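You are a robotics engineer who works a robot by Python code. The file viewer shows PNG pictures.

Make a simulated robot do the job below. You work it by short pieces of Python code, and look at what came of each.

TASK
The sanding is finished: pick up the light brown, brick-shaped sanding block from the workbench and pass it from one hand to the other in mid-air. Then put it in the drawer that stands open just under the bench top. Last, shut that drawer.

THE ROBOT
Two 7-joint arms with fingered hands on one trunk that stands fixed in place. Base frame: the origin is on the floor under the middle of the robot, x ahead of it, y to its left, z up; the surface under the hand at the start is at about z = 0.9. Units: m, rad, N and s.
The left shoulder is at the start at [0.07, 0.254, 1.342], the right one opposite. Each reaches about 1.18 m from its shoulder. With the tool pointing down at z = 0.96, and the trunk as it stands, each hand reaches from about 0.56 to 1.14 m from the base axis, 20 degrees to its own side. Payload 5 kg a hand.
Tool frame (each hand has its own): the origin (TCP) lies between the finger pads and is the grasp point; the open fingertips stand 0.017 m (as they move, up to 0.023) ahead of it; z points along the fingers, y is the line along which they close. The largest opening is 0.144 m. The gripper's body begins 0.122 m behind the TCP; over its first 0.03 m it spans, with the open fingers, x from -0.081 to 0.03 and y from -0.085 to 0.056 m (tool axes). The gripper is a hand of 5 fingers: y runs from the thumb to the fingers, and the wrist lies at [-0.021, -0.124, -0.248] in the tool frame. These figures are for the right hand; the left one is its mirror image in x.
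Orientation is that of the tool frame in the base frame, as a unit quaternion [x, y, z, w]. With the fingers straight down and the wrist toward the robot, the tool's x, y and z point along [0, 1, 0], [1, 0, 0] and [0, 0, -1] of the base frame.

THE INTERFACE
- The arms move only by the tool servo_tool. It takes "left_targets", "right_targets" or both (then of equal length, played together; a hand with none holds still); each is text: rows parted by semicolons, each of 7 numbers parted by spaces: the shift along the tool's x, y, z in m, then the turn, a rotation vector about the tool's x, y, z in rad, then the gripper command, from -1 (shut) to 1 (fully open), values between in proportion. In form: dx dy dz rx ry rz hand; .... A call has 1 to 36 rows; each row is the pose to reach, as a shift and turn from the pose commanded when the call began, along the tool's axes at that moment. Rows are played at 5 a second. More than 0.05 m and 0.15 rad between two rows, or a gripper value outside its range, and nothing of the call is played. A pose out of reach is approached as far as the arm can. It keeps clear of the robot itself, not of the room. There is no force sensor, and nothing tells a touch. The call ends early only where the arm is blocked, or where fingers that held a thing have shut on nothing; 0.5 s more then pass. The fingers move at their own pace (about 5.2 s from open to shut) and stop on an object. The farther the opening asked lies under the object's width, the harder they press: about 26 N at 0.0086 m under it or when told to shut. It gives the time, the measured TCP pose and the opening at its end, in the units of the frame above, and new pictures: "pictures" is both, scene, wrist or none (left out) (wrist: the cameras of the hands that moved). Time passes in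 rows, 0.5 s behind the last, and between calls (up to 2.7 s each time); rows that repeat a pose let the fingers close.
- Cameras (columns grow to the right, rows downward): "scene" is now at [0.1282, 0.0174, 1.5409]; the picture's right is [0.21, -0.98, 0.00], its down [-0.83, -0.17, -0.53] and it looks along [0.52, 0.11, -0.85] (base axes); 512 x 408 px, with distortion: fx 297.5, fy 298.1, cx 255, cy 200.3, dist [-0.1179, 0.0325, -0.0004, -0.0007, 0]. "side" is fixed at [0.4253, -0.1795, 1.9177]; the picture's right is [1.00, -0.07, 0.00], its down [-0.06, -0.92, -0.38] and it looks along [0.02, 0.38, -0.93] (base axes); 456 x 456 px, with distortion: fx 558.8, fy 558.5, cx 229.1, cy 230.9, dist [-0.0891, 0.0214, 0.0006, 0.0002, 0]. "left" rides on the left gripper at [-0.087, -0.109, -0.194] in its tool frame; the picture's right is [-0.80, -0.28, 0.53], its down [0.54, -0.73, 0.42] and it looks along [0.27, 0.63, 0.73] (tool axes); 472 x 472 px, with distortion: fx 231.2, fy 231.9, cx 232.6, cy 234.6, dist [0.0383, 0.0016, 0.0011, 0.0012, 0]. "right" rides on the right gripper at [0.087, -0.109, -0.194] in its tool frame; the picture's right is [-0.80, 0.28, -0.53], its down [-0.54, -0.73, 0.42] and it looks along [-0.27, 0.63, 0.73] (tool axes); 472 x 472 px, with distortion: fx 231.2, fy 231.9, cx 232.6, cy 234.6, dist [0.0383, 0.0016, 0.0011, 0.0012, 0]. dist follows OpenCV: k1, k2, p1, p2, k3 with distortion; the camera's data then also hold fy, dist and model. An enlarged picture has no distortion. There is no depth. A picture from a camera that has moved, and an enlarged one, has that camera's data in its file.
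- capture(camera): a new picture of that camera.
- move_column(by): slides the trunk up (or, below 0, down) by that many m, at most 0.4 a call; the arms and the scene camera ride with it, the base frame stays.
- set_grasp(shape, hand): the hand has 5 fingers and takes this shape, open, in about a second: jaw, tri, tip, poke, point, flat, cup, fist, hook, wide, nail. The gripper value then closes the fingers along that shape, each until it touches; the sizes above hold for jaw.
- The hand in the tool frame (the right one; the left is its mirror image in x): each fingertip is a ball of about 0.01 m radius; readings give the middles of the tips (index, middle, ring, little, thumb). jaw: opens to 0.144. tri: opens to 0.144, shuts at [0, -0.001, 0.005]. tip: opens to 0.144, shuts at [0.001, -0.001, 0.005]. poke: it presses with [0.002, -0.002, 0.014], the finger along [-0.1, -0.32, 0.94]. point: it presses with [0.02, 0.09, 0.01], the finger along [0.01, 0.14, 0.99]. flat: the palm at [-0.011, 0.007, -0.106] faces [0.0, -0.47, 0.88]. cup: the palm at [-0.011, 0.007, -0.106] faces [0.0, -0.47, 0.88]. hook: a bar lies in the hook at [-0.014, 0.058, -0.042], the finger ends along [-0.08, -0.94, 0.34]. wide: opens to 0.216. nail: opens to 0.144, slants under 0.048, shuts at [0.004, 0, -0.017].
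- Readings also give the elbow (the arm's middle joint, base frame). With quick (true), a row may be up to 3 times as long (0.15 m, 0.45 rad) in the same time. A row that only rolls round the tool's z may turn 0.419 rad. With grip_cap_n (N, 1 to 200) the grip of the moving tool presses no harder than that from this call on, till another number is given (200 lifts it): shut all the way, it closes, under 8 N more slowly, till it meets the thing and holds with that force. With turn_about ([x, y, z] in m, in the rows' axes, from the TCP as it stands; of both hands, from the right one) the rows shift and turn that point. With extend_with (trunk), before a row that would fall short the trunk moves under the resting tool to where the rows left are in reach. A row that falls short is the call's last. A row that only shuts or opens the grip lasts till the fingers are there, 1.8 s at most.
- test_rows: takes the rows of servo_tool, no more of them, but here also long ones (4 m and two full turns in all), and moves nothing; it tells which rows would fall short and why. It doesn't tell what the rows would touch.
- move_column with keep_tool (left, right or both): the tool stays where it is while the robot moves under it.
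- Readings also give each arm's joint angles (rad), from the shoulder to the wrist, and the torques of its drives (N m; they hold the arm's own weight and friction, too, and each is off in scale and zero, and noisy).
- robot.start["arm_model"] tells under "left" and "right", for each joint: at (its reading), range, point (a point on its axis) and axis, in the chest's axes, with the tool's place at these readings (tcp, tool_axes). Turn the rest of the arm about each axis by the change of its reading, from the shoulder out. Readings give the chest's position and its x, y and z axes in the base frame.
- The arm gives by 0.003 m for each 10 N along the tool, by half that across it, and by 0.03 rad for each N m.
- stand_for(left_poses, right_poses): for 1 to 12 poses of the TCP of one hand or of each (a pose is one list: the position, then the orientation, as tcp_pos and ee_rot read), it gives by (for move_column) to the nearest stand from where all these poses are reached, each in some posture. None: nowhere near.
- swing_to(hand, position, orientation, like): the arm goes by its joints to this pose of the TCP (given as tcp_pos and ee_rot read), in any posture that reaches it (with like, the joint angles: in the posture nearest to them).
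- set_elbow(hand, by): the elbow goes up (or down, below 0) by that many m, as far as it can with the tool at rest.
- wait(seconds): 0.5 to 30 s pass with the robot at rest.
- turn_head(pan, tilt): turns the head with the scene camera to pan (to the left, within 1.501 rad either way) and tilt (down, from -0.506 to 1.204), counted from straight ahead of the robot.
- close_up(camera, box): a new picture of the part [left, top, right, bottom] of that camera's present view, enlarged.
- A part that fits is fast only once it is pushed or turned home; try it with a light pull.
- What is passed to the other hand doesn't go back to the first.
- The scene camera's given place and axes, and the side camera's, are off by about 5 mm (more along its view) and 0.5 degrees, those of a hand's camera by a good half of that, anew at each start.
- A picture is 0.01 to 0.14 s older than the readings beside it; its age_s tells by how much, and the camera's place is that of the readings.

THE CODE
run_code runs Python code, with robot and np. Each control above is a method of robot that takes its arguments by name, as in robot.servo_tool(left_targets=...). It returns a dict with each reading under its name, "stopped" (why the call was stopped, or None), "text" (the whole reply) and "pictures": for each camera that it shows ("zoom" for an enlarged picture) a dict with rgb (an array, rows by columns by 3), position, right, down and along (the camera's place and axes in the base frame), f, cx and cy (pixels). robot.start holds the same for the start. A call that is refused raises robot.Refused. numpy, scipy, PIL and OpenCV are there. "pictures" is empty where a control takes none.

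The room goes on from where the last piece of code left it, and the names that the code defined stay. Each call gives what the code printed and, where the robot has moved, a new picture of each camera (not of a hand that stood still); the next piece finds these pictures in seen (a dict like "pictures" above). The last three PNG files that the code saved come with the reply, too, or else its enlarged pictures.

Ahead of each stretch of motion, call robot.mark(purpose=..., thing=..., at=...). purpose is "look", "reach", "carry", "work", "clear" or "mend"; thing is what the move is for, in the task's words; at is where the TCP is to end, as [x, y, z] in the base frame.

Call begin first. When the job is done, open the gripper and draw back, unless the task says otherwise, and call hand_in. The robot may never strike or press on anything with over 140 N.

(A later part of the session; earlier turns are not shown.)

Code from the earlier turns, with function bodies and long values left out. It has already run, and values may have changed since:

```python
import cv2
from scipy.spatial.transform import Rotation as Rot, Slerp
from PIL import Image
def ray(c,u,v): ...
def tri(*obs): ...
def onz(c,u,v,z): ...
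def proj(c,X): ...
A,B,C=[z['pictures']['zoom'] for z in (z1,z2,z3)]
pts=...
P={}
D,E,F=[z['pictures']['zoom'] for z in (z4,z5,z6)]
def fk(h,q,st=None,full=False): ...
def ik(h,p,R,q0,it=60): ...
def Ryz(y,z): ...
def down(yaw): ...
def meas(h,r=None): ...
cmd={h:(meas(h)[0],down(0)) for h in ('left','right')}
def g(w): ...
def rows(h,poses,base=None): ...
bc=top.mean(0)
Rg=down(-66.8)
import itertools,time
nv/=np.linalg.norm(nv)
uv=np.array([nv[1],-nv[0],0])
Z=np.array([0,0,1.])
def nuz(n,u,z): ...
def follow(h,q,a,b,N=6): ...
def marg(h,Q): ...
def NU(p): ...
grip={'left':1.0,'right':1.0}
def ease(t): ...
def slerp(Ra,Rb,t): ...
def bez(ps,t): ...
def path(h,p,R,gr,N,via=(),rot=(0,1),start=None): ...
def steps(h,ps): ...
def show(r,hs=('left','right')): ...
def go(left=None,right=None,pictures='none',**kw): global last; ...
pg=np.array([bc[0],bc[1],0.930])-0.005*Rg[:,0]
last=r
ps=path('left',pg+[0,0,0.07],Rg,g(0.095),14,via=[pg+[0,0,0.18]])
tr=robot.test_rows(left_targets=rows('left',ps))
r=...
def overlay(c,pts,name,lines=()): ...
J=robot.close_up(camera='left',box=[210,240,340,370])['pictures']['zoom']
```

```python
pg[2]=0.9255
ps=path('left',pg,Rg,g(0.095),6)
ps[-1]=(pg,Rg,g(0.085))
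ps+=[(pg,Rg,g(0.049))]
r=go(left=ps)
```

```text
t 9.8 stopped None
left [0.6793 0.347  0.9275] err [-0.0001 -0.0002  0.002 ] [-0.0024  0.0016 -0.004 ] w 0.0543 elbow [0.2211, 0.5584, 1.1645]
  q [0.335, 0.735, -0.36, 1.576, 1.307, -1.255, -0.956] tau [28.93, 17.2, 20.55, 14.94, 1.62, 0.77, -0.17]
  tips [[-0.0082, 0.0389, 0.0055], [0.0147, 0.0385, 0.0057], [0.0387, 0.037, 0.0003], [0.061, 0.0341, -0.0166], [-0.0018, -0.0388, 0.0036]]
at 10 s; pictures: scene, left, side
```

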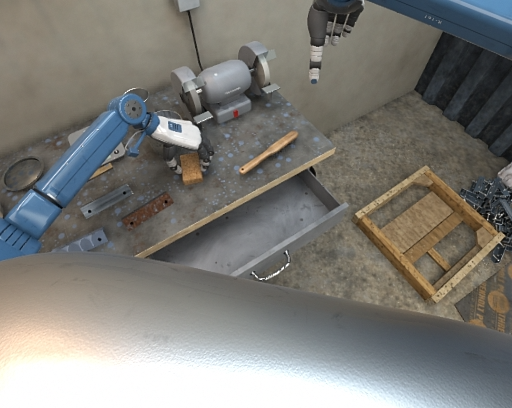

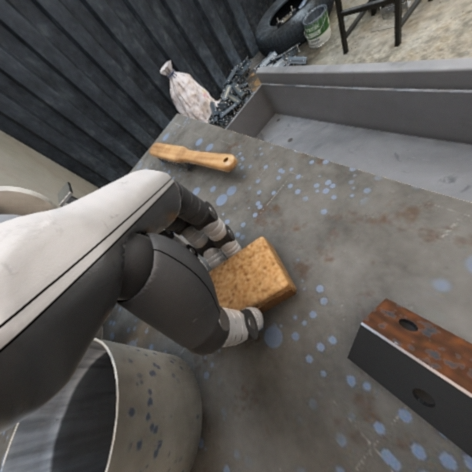

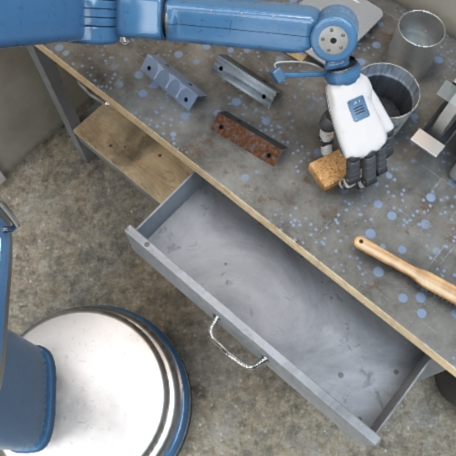

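```python
grasp_read=last
K1=robot.close_up(camera='left',box=[185,215,315,345])['pictures']['zoom']
K2=robot.close_up(camera='scene',box=[145,125,235,195])['pictures']['zoom']
def hand_pose(az,el,roll):
    zl=np.array([np.cos(np.radians(az))*np.cos(np.radians(el)),np.sin(np.radians(az))*np.cos(np.radians(el)),np.sin(np.radians(el))])
    RL=Ryz(np.cross(Z,zl),zl)@Rot.from_rotvec([0,0,-np.radians(roll)]).as_matrix()
    return RL,Ryz(RL[:,0],-zl)
ph=np.array([0.67,0.16,1.20]);RL,RR=hand_pose(-82,10,-42);zl=RL[:,2]
N=20
pl=path('left',ph,RL,grip['left'],N,via=[pg+[0,0,0.2]],rot=(0.15,1))
pr=path('right',ph+0.10*zl+0.005*RL[:,0],RR,1.0,N)
print(steps('left',pl),steps('right',pr))
print(robot.test_rows(left_targets=rows('left',pl),right_targets=rows('right',pr))['text'])
def sim(h,ps,every=4):
    q=last[h+'_joint angles']
    for i,(p,R,_) in enumerate(ps):
        q,e=ik(h,p,R,q)
        if i%every==every-1 or i==len(ps)-1:
            f=fk(h,q,full=True)[2];print(i,p.round(3),q.round(2),round(e,4),'elb',f[3].round(2),'wr',f[5].round(2))
sim('left',pl);sim('right',pr)
```

```text
(np.float64(0.024890778848928166), 0.15975699718367906) (np.float64(0.011628192195537514), 0.11460690539412337)
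every row is in reach
left fingertips at the last pose, as now bent (base frame): [[0.692, 0.162, 1.234], [0.707, 0.161, 1.217], [0.722, 0.166, 1.198], [0.733, 0.181, 1.177], [0.641, 0.147, 1.178]]
right fingertips at the last pose, as now bent (base frame): [[0.747, 0.064, 1.161], [0.729, 0.06, 1.143], [0.714, 0.049, 1.128], [0.7, 0.019, 1.12], [0.629, 0.066, 1.275]]
3 [0.679 0.345 0.966] [ 0.37  0.75 -0.35  1.6   1.34 -1.3  -0.92] 0.0003 elb [0.23 0.56 1.18] wr [0.65 0.47 1.21]
7 [0.678 0.324 1.051] [ 0.34  0.73 -0.18  1.58  1.63 -1.33 -0.87] 0.0 elb [0.22 0.56 1.17] wr [0.65 0.52 1.24]
11 [0.675 0.269 1.132] [ 0.23  0.57  0.02  1.56  1.98 -1.26 -0.77] 0.0 elb [0.19 0.51 1.12] wr [0.62 0.54 1.18]
15 [0.672 0.197 1.183] [ 0.11  0.29  0.12  1.61  2.19 -1.1  -0.71] 0.0 elb [0.15 0.39 1.05] wr [0.58 0.45 1.1 ]
19 [0.67 0.16 1.2 ] [ 0.06  0.12  0.14  1.64  2.26 -1.02 -0.72] 0.0 elb [0.13 0.31 1.03] wr [0.56 0.37 1.06]
3 [0.802 0.012 1.274] [ 1.52  0.44 -1.43  1.66 -2.12  1.41 -1.82] 0.0 elb [ 0.51 -0.42  1.48] wr [ 0.69 -0.04  1.53]
7 [0.77  0.026 1.258] [ 1.4   0.53 -1.32  1.71 -2.    1.31 -1.63] 0.0 elb [ 0.49 -0.46  1.43] wr [ 0.69 -0.09  1.5 ]
11 [0.732 0.042 1.238] [ 1.21  0.63 -1.21  1.8  -1.89  1.11 -1.41] 0.0 elb [ 0.45 -0.5   1.36] wr [ 0.67 -0.14  1.44]
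15 [0.7   0.056 1.221] [ 1.01  0.7  -1.13  1.88 -1.85  0.89 -1.22] 0.0 elb [ 0.4  -0.53  1.3 ] wr [ 0.64 -0.17  1.37]
19 [0.687 0.062 1.214] [ 0.93  0.71 -1.11  1.91 -1.85  0.79 -1.14] 0.0 elb [ 0.38 -0.54  1.28] wr [ 0.62 -0.18  1.33]
at 10 s; pictures: scene, side, 021_zoom.png, 022_zoom.png
```

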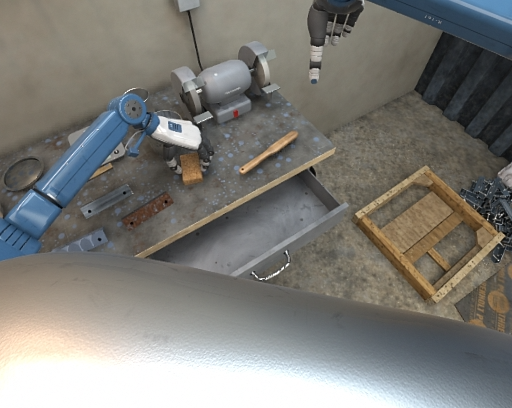

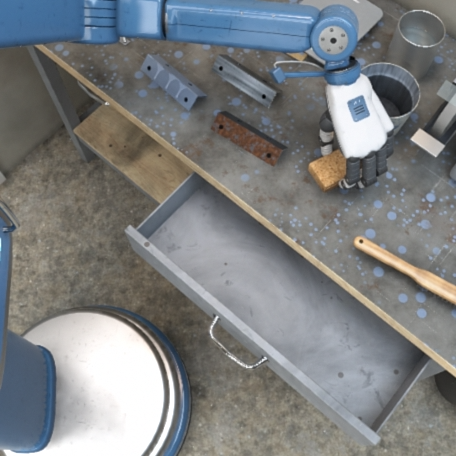

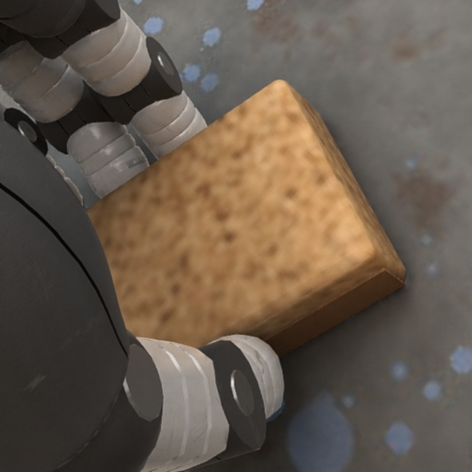

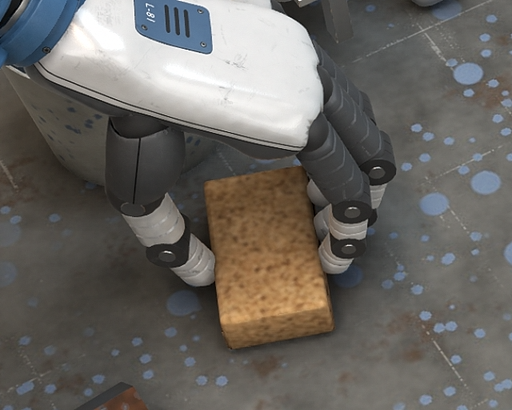

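```python
ph=np.array([0.67,0.16,1.23]);N=23
robot.mark(purpose='carry',thing='sanding block',at=ph.tolist())
r=robot.set_grasp(shape='tri',hand='right');last=r;show(r)
pl=path('left',ph,RL,grip['left'],N,via=[pg+[0,0,0.22]],rot=(0.15,1))
pr=path('right',ph+0.095*zl+0.005*RL[:,0]+0.003*RR[:,0],RR,1.0,N)
print(steps('left',pl),steps('right',pr))
tr=robot.test_rows(left_targets=rows('left',pl),right_targets=rows('right',pr))
if tr['text'].startswith('every row'): r=go(left=pl,right=pr)
else: print(tr['text'])
```

```text
t 10.7 stopped None
left [0.6792 0.3469 0.9275] err [-0.0002 -0.0003  0.002 ] [-0.0024  0.0016 -0.004 ] w 0.0539 elbow [0.2211, 0.5584, 1.1645]
  q [0.335, 0.735, -0.36, 1.576, 1.306, -1.257, -0.956] tau [29.41, 18.64, 20.31, 15.3, 1.52, 0.69, -0.06]
  tips [[-0.0086, 0.038, 0.0064], [0.016, 0.0382, 0.0053], [0.0387, 0.037, 0.0003], [0.061, 0.0341, -0.0166], [-0.0006, -0.0401, 0.0038]]
right [0.8151 0.0062 1.282 ] err [-0.0002  0.0002  0.0005] [0. 0. 0.] w 0.1424 elbow [0.5128, -0.4121, 1.4972]
  q [1.574, 0.424, -1.484, 1.667, -2.175, 1.449, -1.885] tau [48.04, 2.67, 22.72, -0.46, -1.87, -0.9, -0.15]
  tips [[0.0115, 0.0807, 0.0041], [-0.0126, 0.0823, 0.0056], [-0.0347, -0.0113, -0.0723], [-0.0513, -0.012, -0.0801], [0.0002, -0.0825, 0.003]]
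(np.float64(0.023353535423795077), 0.13884816949960466) (np.float64(0.009495808454507525), 0.09992847694285681)
t 16.5 stopped None
left [0.6698 0.1595 1.2318] err [-0.0002 -0.0005  0.0018] [-0.0048  0.0014 -0.0003] w 0.0548 elbow [0.128, 0.3475, 1.0381]
  q [0.045, 0.199, 0.072, 1.726, 2.334, -0.906, -0.71] tau [23.32, 7.49, 5.98, 22.03, 1.77, -0.43, -0.16]
  tips [[-0.0086, 0.0375, 0.0056], [0.0157, 0.0367, 0.0053], [0.0387, 0.0373, -0.0004], [0.061, 0.0341, -0.0166], [0.0001, -0.0405, 0.0048]]
right [0.6861 0.0653 1.2461] err [-0.0025 -0.0025  0.0013] [-0.0055 -0.0007 -0.0048] w 0.1424 elbow [0.3838, -0.537, 1.2948]
  q [0.967, 0.716, -1.089, 1.953, -1.857, 0.833, -1.087] tau [39.0, 7.5, 21.47, 7.31, 0.38, -2.72, -0.43]
  tips [[0.0115, 0.0807, 0.0041], [-0.0126, 0.0823, 0.0056], [-0.0355, -0.0104, -0.0794], [-0.0516, -0.0121, -0.0877], [0.0002, -0.0825, 0.003]]
at 16 s; pictures: scene, right, left, side
```

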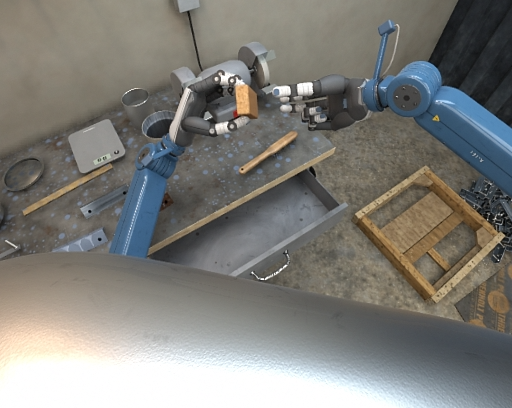

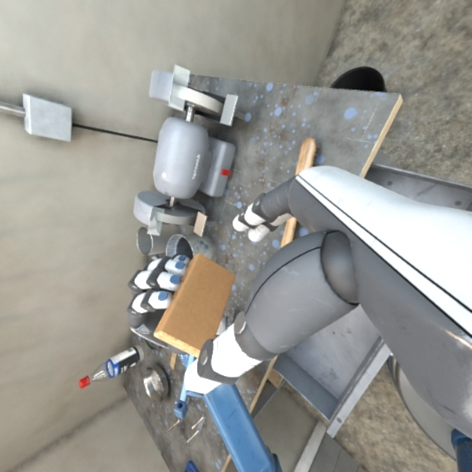

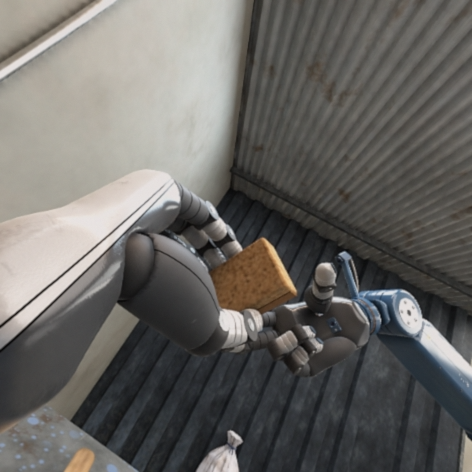

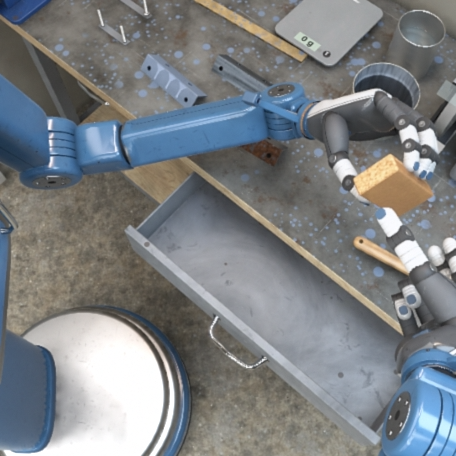

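```python
pL,RLm=meas('left')
p0,R0=meas('left',grasp_read)
cb=R0.T@(np.array([bc[0],bc[1],0.9185])-p0);print(cb);cb[1]=-0.001
dims=np.array([0.109,0.061,0.029])
sg_=np.array(list(itertools.product((-1,1),repeat=3)))
edges=[(i,j) for i in range(8) for j in range(i) if np.abs(sg_[i]-sg_[j]).sum()==2]
corn=pL+(cb+sg_*dims/2)@RLm.T
pR,RRm=meas('right')
tips=np.r_[pR+np.array(last['right_fingertips'])@RRm.T,pL+np.array(last['left_fingertips'])@RLm.T]
M1=robot.close_up(camera='right',box=[120,215,300,400])['pictures']['zoom']
M2=robot.close_up(camera='side',box=[336,140,456,260])['pictures']['zoom']
M3=robot.close_up(camera='scene',box=[205,60,305,140])['pictures']['zoom']
for i,M in enumerate((M1,M2,M3)): overlay(M,np.r_[corn,tips],'o%d.png'%i,edges)
```

```text
[ 0.0052 -0.0002  0.009 ]
at 16 s; pictures: o0.png, o1.png, o2.png
```

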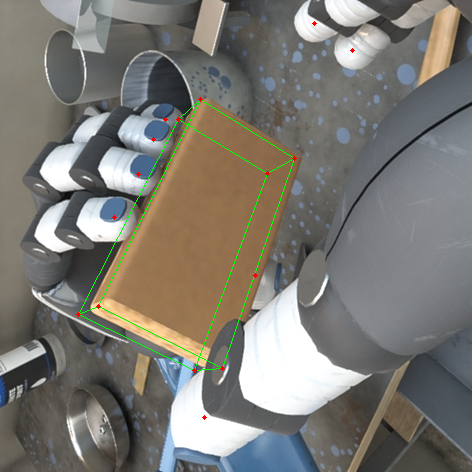

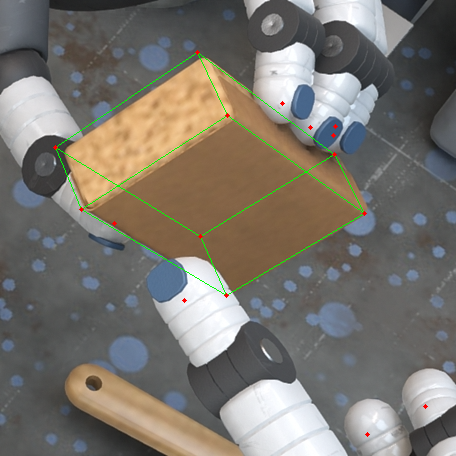

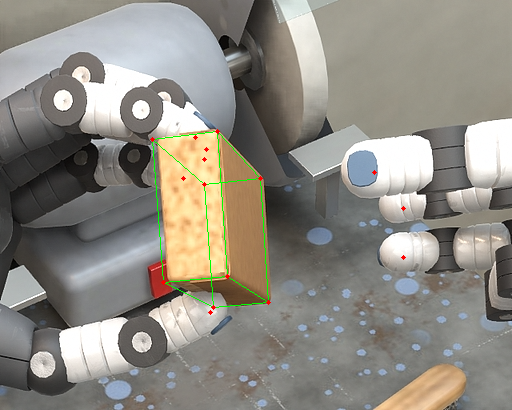

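```python
bcen=pL+RLm@cb
RR2=Ryz(RLm[:,0],-RLm[:,2]);pR2=bcen+0.0075*RLm[:,2]
robot.mark(purpose='reach',thing='sanding block',at=pR2.tolist())
ps=path('right',pR2,RR2,1.0,7)
tr=robot.test_rows(right_targets=rows('right',ps));print(tr['text'])
if tr['text'].startswith('every row'): r=go(right=ps+[(pR2,RR2,g(0.097))]);show(r,['left'])
M1=robot.close_up(camera='right',box=[130,200,330,400])['pictures']['zoom']
M2=robot.close_up(camera='side',box=[336,130,456,250])['pictures']['zoom']
M3=robot.close_up(camera='scene',box=[195,60,295,140])['pictures']['zoom']
```

```text
every row is in reach
right fingertips at the last pose, as now bent (base frame): [[0.737, 0.146, 1.179], [0.719, 0.141, 1.162], [0.652, 0.057, 1.23], [0.64, 0.044, 1.221], [0.616, 0.147, 1.291]]
t 19.7 stopped None
right [0.6738 0.1422 1.2317] err [-0.0012 -0.0008  0.0015] [-0.0022  0.0012 -0.0007] w 0.112 elbow [0.4138, -0.4831, 1.2691]
  q [0.962, 0.576, -1.129, 1.932, -2.018, 0.853, -0.955] tau [40.03, 2.93, 21.92, 8.88, 0.39, -3.27, -0.41]
  tips [[0.0118, 0.0635, 0.0057], [-0.0114, 0.0639, 0.0062], [-0.0355, -0.0093, -0.0864], [-0.0509, -0.0097, -0.0944], [0.0, -0.0605, 0.0058]]
t 19.7 stopped None
left [0.669  0.1607 1.2325] err [-0.001   0.0007  0.0025] [-0.0043 -0.0032  0.0011] w 0.0549 elbow [0.128, 0.3475, 1.0381]
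  q [0.045, 0.199, 0.073, 1.726, 2.335, -0.908, -0.712] tau [21.62, 7.01, 5.77, 20.86, 1.21, -0.33, -0.45]
  tips [[-0.0086, 0.0375, 0.0056], [0.0152, 0.0366, 0.0059], [0.0387, 0.0373, -0.0004], [0.061, 0.0341, -0.0166], [-0.0014, -0.0416, 0.0038]]
at 20 s; pictures: scene, right, side, 034_zoom.png, 035_zoom.png, 036_zoom.png
```

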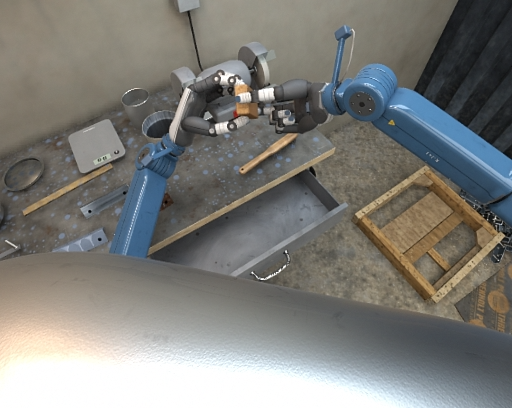

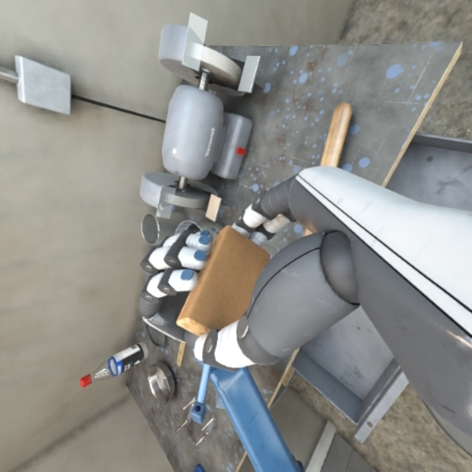

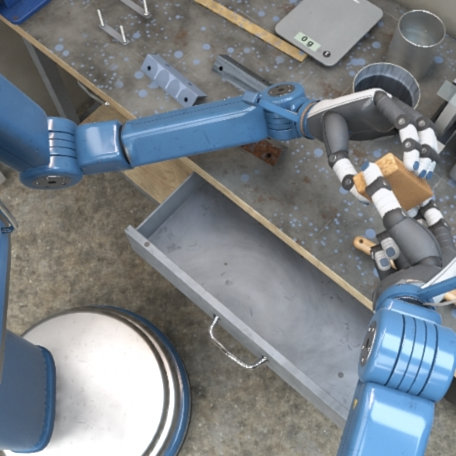

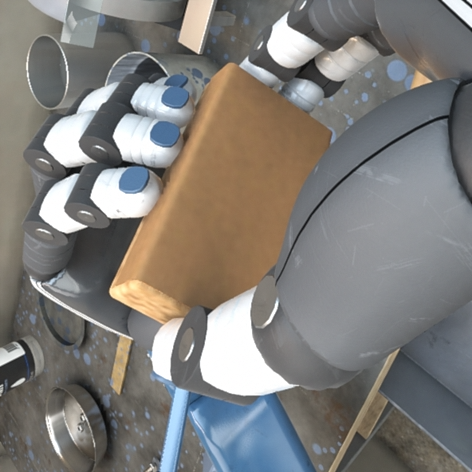

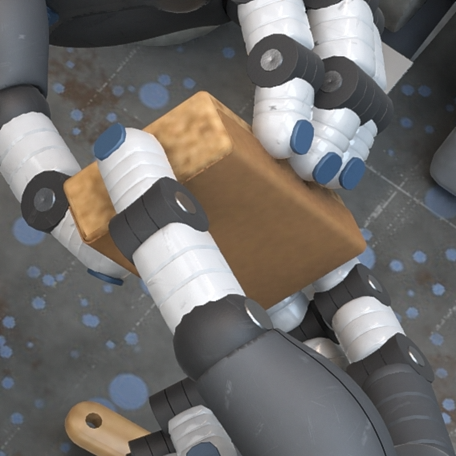

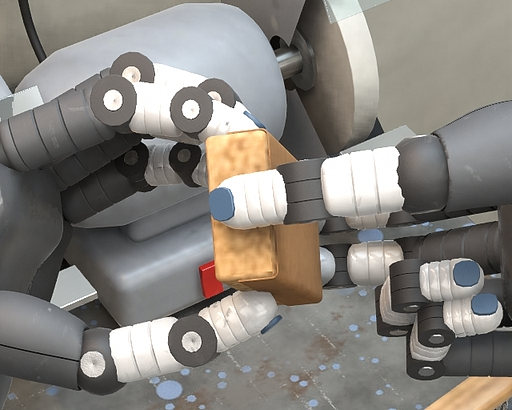

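```python
pLb=ph-0.14*zl+np.array([0,0,0.035])
robot.mark(purpose='clear',thing='sanding block',at=pLb.tolist())
ps=[(ph,RL,g(0.08))]+path('left',pLb,RL,g(0.12),8,via=[ph-0.07*zl])
tr=robot.test_rows(left_targets=rows('left',ps));print(tr['text'])
if tr['text'].startswith('every row'): r=go(left=ps);show(r,['right'])
pR,RRm=meas('right')
cbR=np.array([0,0.001,0.008]);dR=np.array([0.061,0.108,0.029])
corn=pR+(cbR+sg_*dR/2)@RRm.T
M1=robot.close_up(camera='right',box=[130,200,330,400])['pictures']['zoom']
M2=robot.close_up(camera='side',box=[336,130,456,250])['pictures']['zoom']
M3=robot.close_up(camera='scene',box=[205,60,305,140])['pictures']['zoom']
for i,M in enumerate((M1,M2,M3)): overlay(M,corn,'o%d.png'%i,edges)
```

```text
every row is in reach
left fingertips at the last pose, as now bent (base frame): [[0.671, 0.299, 1.275], [0.687, 0.298, 1.257], [0.704, 0.303, 1.239], [0.713, 0.318, 1.217], [0.62, 0.283, 1.217]]
t 23.7 stopped None
left [0.65   0.2963 1.2422] err [-0.0008 -0.0002  0.0015] [-0.0025 -0.0037 -0.0009] w 0.1214 elbow [0.1139, 0.4119, 1.0564]
  q [0.024, 0.333, 0.239, 1.669, 2.443, -1.044, -0.632] tau [20.87, 14.44, 10.16, 21.39, 1.78, -0.31, -0.43]
  tips [[-0.0088, 0.07, 0.0057], [0.0165, 0.0699, 0.0057], [0.0387, 0.0703, -0.0009], [0.0599, 0.0685, -0.0198], [0.0001, -0.0705, 0.0053]]
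t 23.7 stopped None
right [0.6742 0.1428 1.231 ] err [-0.0008 -0.0002  0.0008] [-0.0028 -0.0019 -0.0038] w 0.1104 elbow [0.4138, -0.4831, 1.2691]
  q [0.962, 0.576, -1.129, 1.932, -2.019, 0.853, -0.955] tau [39.33, 4.41, 21.46, 8.38, 0.14, -2.9, -0.39]
  tips [[0.0118, 0.0629, 0.0059], [-0.0133, 0.0637, 0.0059], [-0.0357, -0.0068, -0.0931], [-0.0536, -0.008, -0.1], [0.0016, -0.0621, 0.0055]]
at 24 s; pictures: scene, left, side, o0.png, o1.png, o2.png
```

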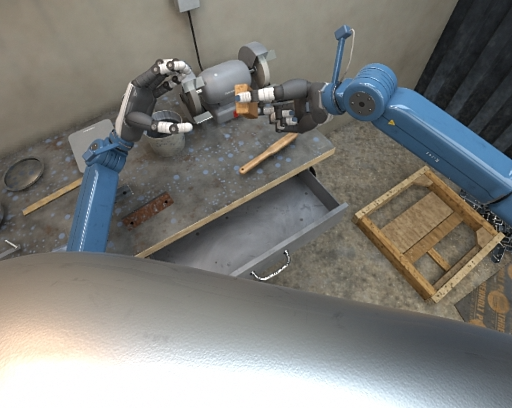

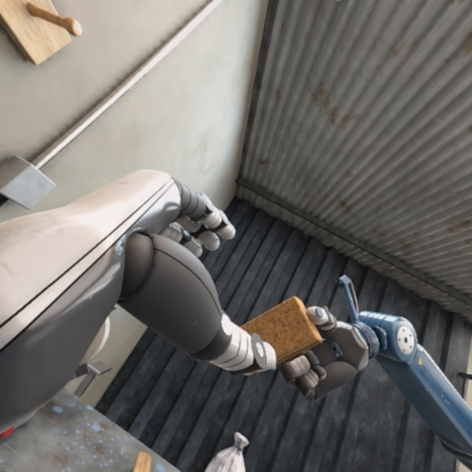

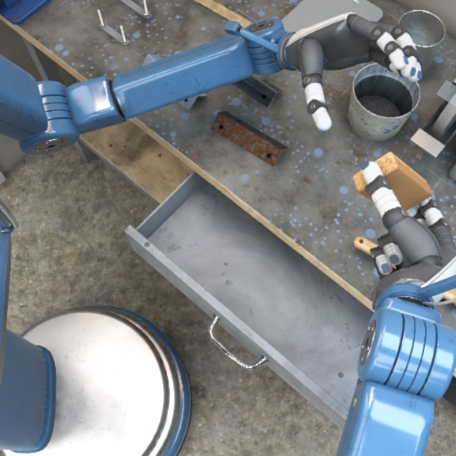

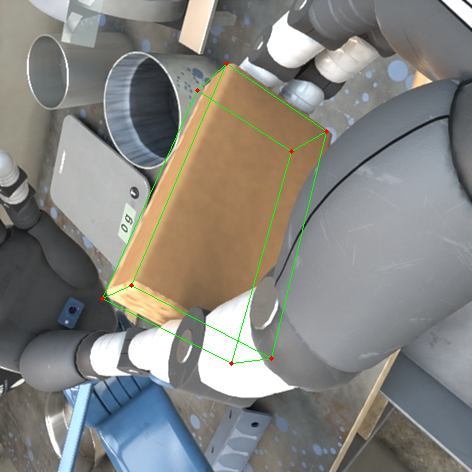

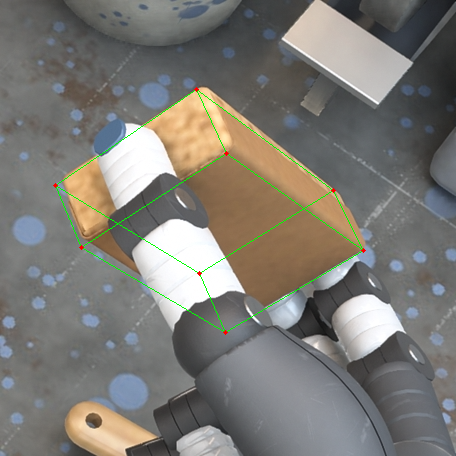

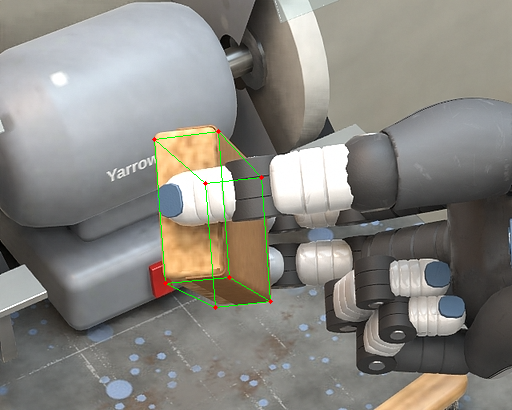

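```python
def onn(c,u,v,n):
    p,d=ray(c,u,v);return p+d*(n-p@nv)/(d@nv)
print('bench edge',NU(onn(E,0,178,.549)),NU(onn(E,0,197,.549)),NU(onn(F,401,158,.549)),NU(onn(F,399,177,.549)))
Rp=Ryz(uv,-Z);pp=nuz(0.484,0.40,0.7485+0.0225)
pa=pp+[0,0,0.07]
ps=path('right',pa,Rp,grip['right'],22,via=[nuz(0.484,0.40,1.22),nuz(0.484,0.40,1.05)],rot=(0,0.78));print(steps('right',ps))
for p,R,_ in ps[12:]: print(NU(p),round(Rot.from_matrix(R.T@Rp).magnitude(),3))
print(robot.test_rows(right_targets=rows('right',ps+[(pp,Rp,grip['right'])]))['text'])
a=np.radians(25);Rpush=Ryz(uv,np.cos(a)*nv-np.sin(a)*Z)
p1=nuz(0.30,0.45,0.79);p2=nuz(0.59,0.45,0.79)
ps2=path('right',p1,Rpush,-0.9,20,via=[nuz(0.50,0.40,1.02),nuz(0.42,0.42,1.02),nuz(0.24,0.45,0.98)],rot=(0.3,1),start=(pp,Rp))
ps3=path('right',p2,Rpush,-0.9,8,start=(p1,Rpush))
sim('right',ps+[(pp,Rp,0)]*2+ps2+ps3)
print(robot.test_rows(right_targets=rows('right',(ps+[(pp,Rp,0)]*2+ps2+ps3)[1::2]))['text'])
```

```text
bench edge [0.549  0.1964 0.9017] [0.549  0.1907 0.87  ] [0.549  0.565  0.9067] [0.549  0.5766 0.8716]
(np.float64(0.032944701705599565), 0.1219215527756483)
[0.4886 0.3989 1.0485] 0.206
[0.4865 0.3994 1.0156] 0.125
[0.4853 0.3997 0.9827] 0.061
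[0.4846 0.3999 0.9508] 0.018
[0.4842 0.3999 0.9211] 0.0
[0.4841 0.4    0.8947] 0.0
[0.484  0.4    0.8725] 0.0
[0.484  0.4    0.8555] 0.0
[0.484  0.4    0.8448] 0.0
[0.484 0.4   0.841] 0.0
every row is in reach
right fingertips at the last pose, as now bent (base frame): [[0.678, 0.022, 0.766], [0.66, 0.005, 0.766], [0.595, 0.037, 0.865], [0.581, 0.026, 0.872], [0.582, 0.103, 0.767]]
3 [0.663 0.123 1.224] [ 1.05  0.58 -1.18  1.97 -2.07  1.03 -0.9 ] 0.0 elb [ 0.43 -0.48  1.3 ] wr [ 0.59 -0.09  1.39]
7 [0.642 0.089 1.181] [ 1.2   0.51 -1.33  2.01 -2.17  1.42 -0.81] 0.0 elb [ 0.47 -0.45  1.35] wr [ 0.56 -0.04  1.42]
11 [0.629 0.067 1.08 ] [ 1.26  0.33 -1.58  1.9  -2.3   1.73 -0.77] 0.0 elb [ 0.5  -0.37  1.35] wr [0.53 0.06 1.34]
15 [0.625 0.061 0.951] [ 1.2   0.15 -1.8   1.65 -2.41  1.8  -0.75] 0.0 elb [ 0.5  -0.29  1.31] wr [0.52 0.13 1.2 ]
19 [0.625 0.06  0.856] [ 1.09  0.1  -1.87  1.49 -2.51  1.69 -0.76] 0.0003 elb [ 0.48 -0.27  1.27] wr [0.52 0.13 1.1 ]
23 [0.625 0.06  0.771] [ 0.99  0.04 -1.92  1.3  -2.57  1.56 -0.76] 0.0 elb [ 0.46 -0.24  1.23] wr [0.52 0.13 1.02]
27 [0.626 0.06  0.859] [ 1.09  0.1  -1.86  1.49 -2.51  1.7  -0.77] 0.0 elb [ 0.48 -0.27  1.27] wr [0.52 0.13 1.11]
31 [0.603 0.02  0.968] [ 1.2   0.25 -1.81  1.83 -2.46  1.83 -0.68] 0.0 elb [ 0.5  -0.34  1.32] wr [0.49 0.08 1.21]
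35 [ 0.547 -0.066  0.96 ] [ 1.25  0.51 -2.1   2.19 -2.86  1.68 -0.25] 0.0003 elb [ 0.47 -0.46  1.34] wr [ 0.37 -0.07  1.18]
39 [ 0.522 -0.112  0.86 ] [ 1.34  0.12 -2.57  2.05 -2.86  1.69  0.79] 0.1225 elb [ 0.52 -0.29  1.36] wr [ 0.31 -0.06  1.06]
43 [ 0.53  -0.105  0.79 ] [ 1.16  0.01 -2.57  1.78 -2.86  1.74  1.06] 0.1812 elb [ 0.49 -0.24  1.28] wr [ 0.3  -0.01  0.97]
47 [ 0.633 -0.003  0.79 ] [ 1.18 -0.07 -2.57  1.53 -2.86  1.53  0.95] 0.1346 elb [ 0.49 -0.2   1.29] wr [0.38 0.04 0.94]
51 [0.735 0.1   0.79 ] [ 1.14 -0.18 -2.57  1.18 -2.86  1.28  0.82] 0.0998 elb [ 0.47 -0.15  1.28] wr [0.48 0.09 0.92]
right hand would fall short: row 19, 20, 21, 22, 23, 24, 25, 26 (row 19: joint 3, 5 at its end (1 is at the shoulder); short by 0.029 m and 0.122 rad; another posture of the arm reaches the last pose; with extend_with the robot looks for a place from which the rows are in reach)
right fingertips at the last pose, as now bent (base frame): [[0.787, 0.061, 0.8], [0.78, 0.053, 0.777], [0.66, 0.032, 0.798], [0.649, 0.024, 0.785], [0.695, 0.145, 0.79]]
at 24 s; pictures: scene, side
```

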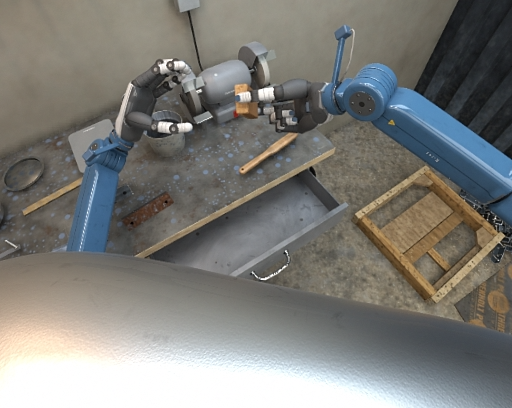

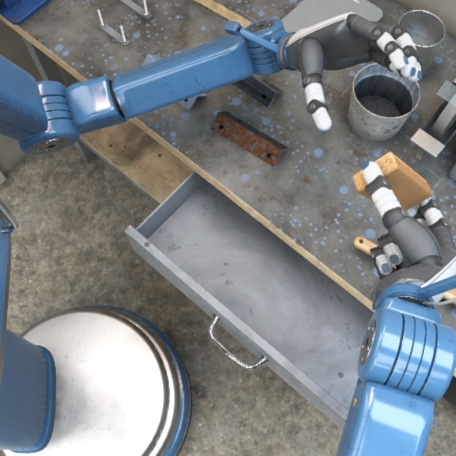

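```python
q=last['right_joint angles']
for p,R,_ in ps[:15]: q,e=ik('right',p,R,q)
up=(nuz(0.47,0.40,0.97),Rp);qup,e=ik('right',*up,q)
def Rpu(az,tilt,roll):
    a=np.radians(az);t=np.radians(tilt);zz=np.array([np.cos(a)*np.cos(t),np.sin(a)*np.cos(t),-np.sin(t)])
    return Ryz(np.cross(zz,Z),zz)@Rot.from_rotvec([0,0,np.radians(roll)]).as_matrix()
# rough ball model of the shut tri hand
balls=np.array([[.0115,.012,.005,.011],[-.0126,.012,.006,.011],[0,-.012,.004,.011],[.012,.03,-.015,.012],[-.013,.03,-.015,.012],[.012,.045,-.04,.013],[-.013,.045,-.04,.013],[.015,.04,-.09,.016],[-.04,.03,-.05,.013],[-.065,.025,-.06,.013],[-.065,.03,-.1,.016],[0.003,-.035,-.02,.013],[.006,-.055,-.055,.016],[.012,-.052,-.1,.022],[.087,-.109,-.194,.03],[-.021,-.124,-.248,.06]])
res=[]
for az in (25,45,65,85):
  for tilt in (10,20,30,40):
    for roll in (0,30,45,60,75,90,110):
        Rq=Rpu(az,tilt,roll)
        Q1,e1=follow('right',qup,up,(nuz(.30,.47,.785),Rq));Q2,e2=follow('right',Q1[-1],(nuz(.30,.47,.785),Rq),(nuz(.6,.47,.785),Rq))
        if max(e1,e2)>2e-3: continue
        W=balls[:,:3]@Rq.T;nn=W@nv;nn=nn+0.612-(nn+balls[:,3]).max();zz=W[:,2]+0.785
        cl=(np.hypot(np.maximum(0.549-nn,0),np.maximum(np.maximum(0.87-zz,zz-0.905),0))-balls[:,3]).min()
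        res.append((np.abs(np.diff(Q1,axis=0)).sum(),az,tilt,roll,marg('right',np.r_[Q1,Q2]),cl,Rq[:,1],Q1[-1],Q2[-1]))
res.sort(key=lambda r:r[0])
for r_ in res:
    if r_[4]>0.12: print(np.round(r_[:6],3),*[np.round(x,2) for x in r_[6:]])
```

```text
[ 3.002 85.    40.    75.     0.168 -0.022] [ 0.2  -0.64 -0.74] [ 0.71  0.81 -1.54  1.79 -2.41  0.88 -0.49] [ 0.89  0.21 -1.49  1.07 -2.15  0.92 -0.74]
[ 3.032 85.    40.    90.     0.168 -0.022] [-0.06 -0.64 -0.77] [ 0.67  0.78 -1.43  1.74 -2.19  1.   -0.48] [ 0.88  0.16 -1.38  0.95 -2.03  1.06 -0.71]
[ 3.214 85.    40.    60.     0.168 -0.02 ] [ 0.45 -0.6  -0.66] [ 0.75  0.84 -1.66  1.82 -2.67  0.75 -0.46] [ 0.94  0.26 -1.64  1.15 -2.29  0.75 -0.71]
[  3.233  85.     40.    110.      0.168  -0.022] [-0.39 -0.57 -0.72] [ 0.62  0.72 -1.28  1.64 -1.96  1.17 -0.42] [ 0.89  0.06 -1.26  0.73 -1.88  1.23 -0.67]
[ 3.427 65.    40.    90.     0.168 -0.022] [-0.27 -0.58 -0.77] [ 0.58  0.78 -1.37  1.81 -2.37  1.03 -0.04] [ 0.82  0.18 -1.33  1.07 -2.21  1.08 -0.25]
[ 3.498 65.    40.    75.     0.168 -0.022] [-0.03 -0.67 -0.74] [ 0.63  0.79 -1.5   1.85 -2.61  0.99 -0.03] [ 0.84  0.21 -1.44  1.15 -2.37  1.01 -0.26]
[ 3.505 85.    30.    75.     0.168 -0.018] [ 0.22 -0.5  -0.84] [ 0.67  0.86 -1.52  1.74 -2.29  0.64 -0.61] [ 0.87  0.27 -1.49  1.07 -2.    0.73 -0.85]
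[ 3.591 85.    30.    90.     0.168 -0.022] [-0.04 -0.5  -0.87] [ 0.62  0.82 -1.4   1.7  -2.04  0.81 -0.65] [ 0.84  0.21 -1.35  0.96 -1.88  0.92 -0.85]
[ 3.609 85.    30.    60.     0.168 -0.005] [ 0.46 -0.47 -0.75] [ 0.69  0.87 -1.62  1.76 -2.64  0.51 -0.49] [ 0.95  0.3  -1.73  1.14 -2.17  0.5  -0.72]
[  3.701  85.     30.    110.      0.168  -0.022] [-0.38 -0.44 -0.81] [ 0.57  0.76 -1.24  1.6  -1.8   1.03 -0.61] [ 0.85  0.11 -1.22  0.74 -1.73  1.13 -0.82]
[  3.727  65.     40.    110.      0.168  -0.022] [-0.57 -0.4  -0.72] [ 0.52  0.75 -1.21  1.73 -2.09  1.1  -0.03] [ 0.8   0.13 -1.2   0.94 -2.01  1.16 -0.22]
[ 3.841 65.    30.    90.     0.168 -0.012] [-0.21 -0.45 -0.87] [ 0.52  0.83 -1.35  1.8  -2.36  0.79 -0.11] [ 0.78  0.25 -1.33  1.13 -2.16  0.88 -0.29]
[ 3.887 45.    40.    75.     0.128 -0.021] [-0.26 -0.62 -0.74] [ 0.59  0.74 -1.48  1.88 -2.73  1.14  0.38] [ 0.78  0.16 -1.39  1.17 -2.54  1.13  0.14]
[ 3.947 45.    40.    90.     0.168 -0.02 ] [-0.45 -0.45 -0.77] [ 0.5   0.74 -1.32  1.86 -2.54  1.11  0.37] [ 0.76  0.15 -1.28  1.13 -2.39  1.12  0.17]
[ 4.021 85.    20.    60.     0.168  0.003] [ 0.47 -0.34 -0.81] [ 0.66  0.89 -1.63  1.68 -2.56  0.25 -0.54] [ 1.07  0.27 -2.06  1.08 -1.91  0.13 -0.68]
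[ 4.038 65.    30.    75.     0.168 -0.009] [ 0.03 -0.55 -0.84] [ 0.56  0.84 -1.47  1.84 -2.67  0.75 -0.02] [ 0.81  0.28 -1.47  1.2  -2.38  0.79 -0.23]
[  4.066  65.     30.    110.      0.168  -0.014] [-0.51 -0.28 -0.81] [ 0.46  0.8  -1.19  1.72 -1.99  0.89 -0.18] [ 0.75  0.2  -1.19  1.   -1.92  1.   -0.32]
[  4.175  45.     40.    110.      0.168  -0.016] [-0.67 -0.19 -0.72] [ 0.41  0.74 -1.13  1.8  -2.27  1.07  0.38] [ 0.73  0.14 -1.14  1.06 -2.19  1.11  0.22]
[ 4.227 65.    20.    90.     0.168 -0.001] [-0.14 -0.31 -0.94] [ 0.47  0.87 -1.35  1.76 -2.29  0.54 -0.21] [ 0.74  0.3  -1.35  1.14 -2.06  0.66 -0.39]
[ 4.294 85.    20.    75.     0.168 -0.004] [ 0.23 -0.35 -0.91] [ 0.66  0.88 -1.56  1.67 -2.03  0.4  -0.85] [ 0.85  0.29 -1.51  1.02 -1.73  0.56 -1.08]
[  4.295  85.     20.    110.      0.168  -0.015] [-0.37 -0.29 -0.88] [ 0.52  0.78 -1.2   1.53 -1.59  0.93 -0.87] [ 0.82  0.13 -1.19  0.69 -1.55  1.07 -1.03]
[ 4.348 85.    20.    90.     0.168 -0.015] [-0.03 -0.34 -0.94] [ 0.58  0.84 -1.38  1.63 -1.78  0.64 -0.93] [ 0.8   0.24 -1.33  0.92 -1.66  0.8  -1.07]
[ 4.385 25.    40.    90.     0.168 -0.019] [-0.58 -0.27 -0.77] [ 0.45  0.68 -1.28  1.87 -2.67  1.21  0.76] [ 0.72  0.09 -1.23  1.12 -2.55  1.19  0.56]
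[  4.51   45.     30.    110.      0.168  -0.001] [-0.57 -0.09 -0.81] [ 0.35  0.79 -1.13  1.81 -2.3   0.83  0.33] [ 0.67  0.22 -1.15  1.15 -2.2   0.92  0.19]
[ 4.517 45.    30.    90.     0.168 -0.006] [-0.35 -0.35 -0.87] [ 0.44  0.8  -1.31  1.87 -2.66  0.88  0.41] [ 0.71  0.23 -1.3   1.21 -2.46  0.93  0.22]
[  4.547  65.     20.    110.      0.168   0.   ] [-0.45 -0.15 -0.88] [ 0.41  0.83 -1.18  1.67 -1.81  0.69 -0.41] [ 0.71  0.25 -1.18  1.01 -1.77  0.84 -0.5 ]
[ 4.554 85.    10.    60.     0.168  0.012] [ 0.48 -0.19 -0.85] [ 0.7   0.87 -1.74  1.57 -2.44 -0.04 -0.59] [ 1.07  0.23 -2.19  0.98 -2.22 -0.17 -0.23]
[ 4.597 65.    20.    75.     0.13  -0.001] [ 0.09 -0.41 -0.91] [ 0.47  0.87 -1.41  1.79 -2.73  0.51 -0.01] [ 0.81  0.32 -1.55  1.2  -2.38  0.53 -0.16]
[  4.711  25.     40.    110.      0.168  -0.011] [-0.69  0.05 -0.72] [ 0.33  0.69 -1.08  1.85 -2.48  1.09  0.8 ] [ 0.67  0.12 -1.09  1.12 -2.4   1.1   0.64]
[ 4.819 65.    10.    90.     0.168  0.005] [-0.07 -0.16 -0.98] [ 0.49  0.88 -1.43  1.68 -2.08  0.26 -0.42] [ 0.74  0.33 -1.43  1.1  -1.8   0.42 -0.6 ]
[  4.849  45.     20.    110.      0.168   0.004] [-0.47  0.01 -0.88] [ 0.29  0.83 -1.13  1.79 -2.3   0.58  0.25] [ 0.62  0.27 -1.16  1.19 -2.18  0.71  0.12]
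[  4.943  85.     10.    110.      0.168  -0.014] [-0.35 -0.13 -0.93] [ 0.45  0.76 -1.14  1.42 -1.35  0.91 -1.16] [ 0.79  0.1  -1.14  0.55 -1.35  1.06 -1.3 ]
[  5.177  45.     10.    110.      0.168   0.011] [-0.36  0.13 -0.93] [ 0.26  0.84 -1.16  1.73 -2.22  0.32  0.11] [ 0.59  0.31 -1.21  1.18 -2.07  0.47  0.  ]
[  5.255  25.     30.    110.      0.168  -0.001] [-0.57  0.11 -0.81] [ 0.26  0.74 -1.08  1.88 -2.63  0.88  0.84] [ 0.6   0.18 -1.11  1.22 -2.52  0.93  0.69]
[  5.317  65.     10.    110.      0.168   0.011] [-0.38 -0.   -0.93] [ 0.35  0.83 -1.15  1.6  -1.5   0.56 -0.79] [ 0.67  0.26 -1.17  0.97 -1.52  0.71 -0.77]
[ 5.333 85.    10.    90.     0.168  0.003] [-0.02 -0.17 -0.98] [ 0.5   0.83 -1.31  1.53 -1.4   0.57 -1.34] [ 0.76  0.23 -1.28  0.83 -1.38  0.75 -1.38]
[ 5.885 85.    10.    75.     0.168  0.006] [ 0.24 -0.19 -0.95] [ 0.63  0.87 -1.56  1.57 -1.33  0.26 -1.53] [ 0.81  0.29 -1.5   0.93 -1.28  0.46 -1.52]
at 24 s; pictures: none, as the robot has not moved
```

```python
robot.mark(purpose='carry',thing='sanding block',at=pp.tolist())
pa=pp+[0,0,0.06]
ps=path('right',pa,Rp,grip['right'],22,via=[nuz(0.484,0.40,1.22),nuz(0.484,0.40,1.05)],rot=(0,0.76));print(steps('right',ps))
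r=go(right=ps)
```

```text
(np.float64(0.03390678193586289), 0.12509820945135683)
t 29.3 stopped None
right [0.6244 0.0568 0.8319] err [-0.0006 -0.0035  0.0009] [-0.0052  0.0022 -0.0035] w 0.1104 elbow [0.4894, -0.2534, 1.2861]
  q [1.145, 0.068, -1.995, 1.466, -2.435, 1.607, -0.67] tau [40.41, -2.06, 17.47, 3.95, -1.17, 1.64, -0.09]
  tips [[0.0118, 0.0629, 0.0059], [-0.0133, 0.0637, 0.0059], [-0.0357, -0.0068, -0.0931], [-0.0536, -0.008, -0.1], [-0.0008, -0.0623, 0.0047]]
at 29 s; pictures: scene, right, side
```

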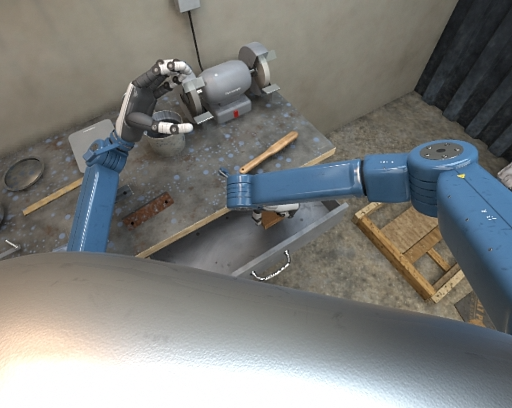

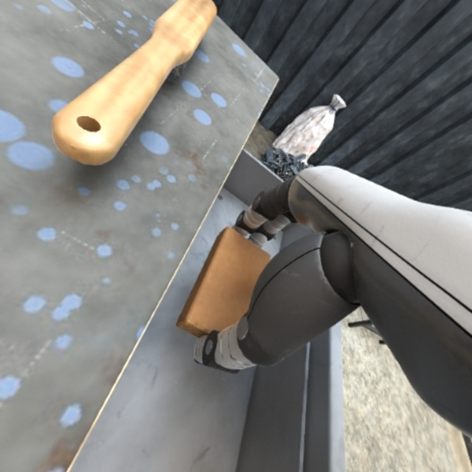

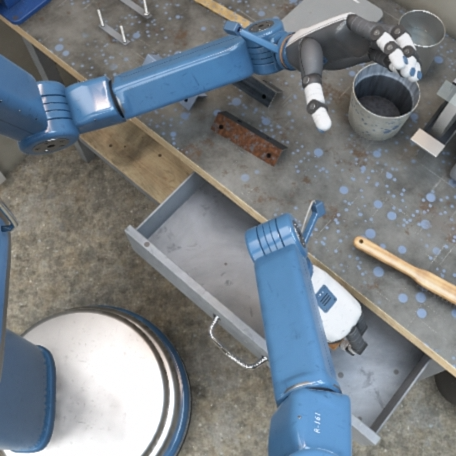

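```python
pp[2]=0.7705
r=go(right=path('right',pp,Rp,grip['right'],6))
pR,RRm=meas('right');corn=pR+(cbR+sg_*dR/2)@RRm.T
M1=robot.close_up(camera='right',box=[130,200,330,400])['pictures']['zoom']
M3=robot.close_up(camera='scene',box=[225,190,325,270])['pictures']['zoom']
```

```text
t 30.8 stopped None
right [0.6258 0.0578 0.7713] err [ 0.0008 -0.0025  0.0008] [-0.0052  0.0022 -0.0035] w 0.1104 elbow [0.4741, -0.2342, 1.2484]
  q [1.066, 0.03, -2.026, 1.326, -2.482, 1.527, -0.682] tau [39.49, -3.92, 15.86, 3.97, -1.28, 1.6, -0.05]
  tips [[0.0118, 0.0629, 0.0059], [-0.0133, 0.0637, 0.0059], [-0.0357, -0.0068, -0.0931], [-0.0536, -0.008, -0.1], [-0.0008, -0.0623, 0.0047]]
at 31 s; pictures: scene, right, side, 050_zoom.png, 051_zoom.png
```

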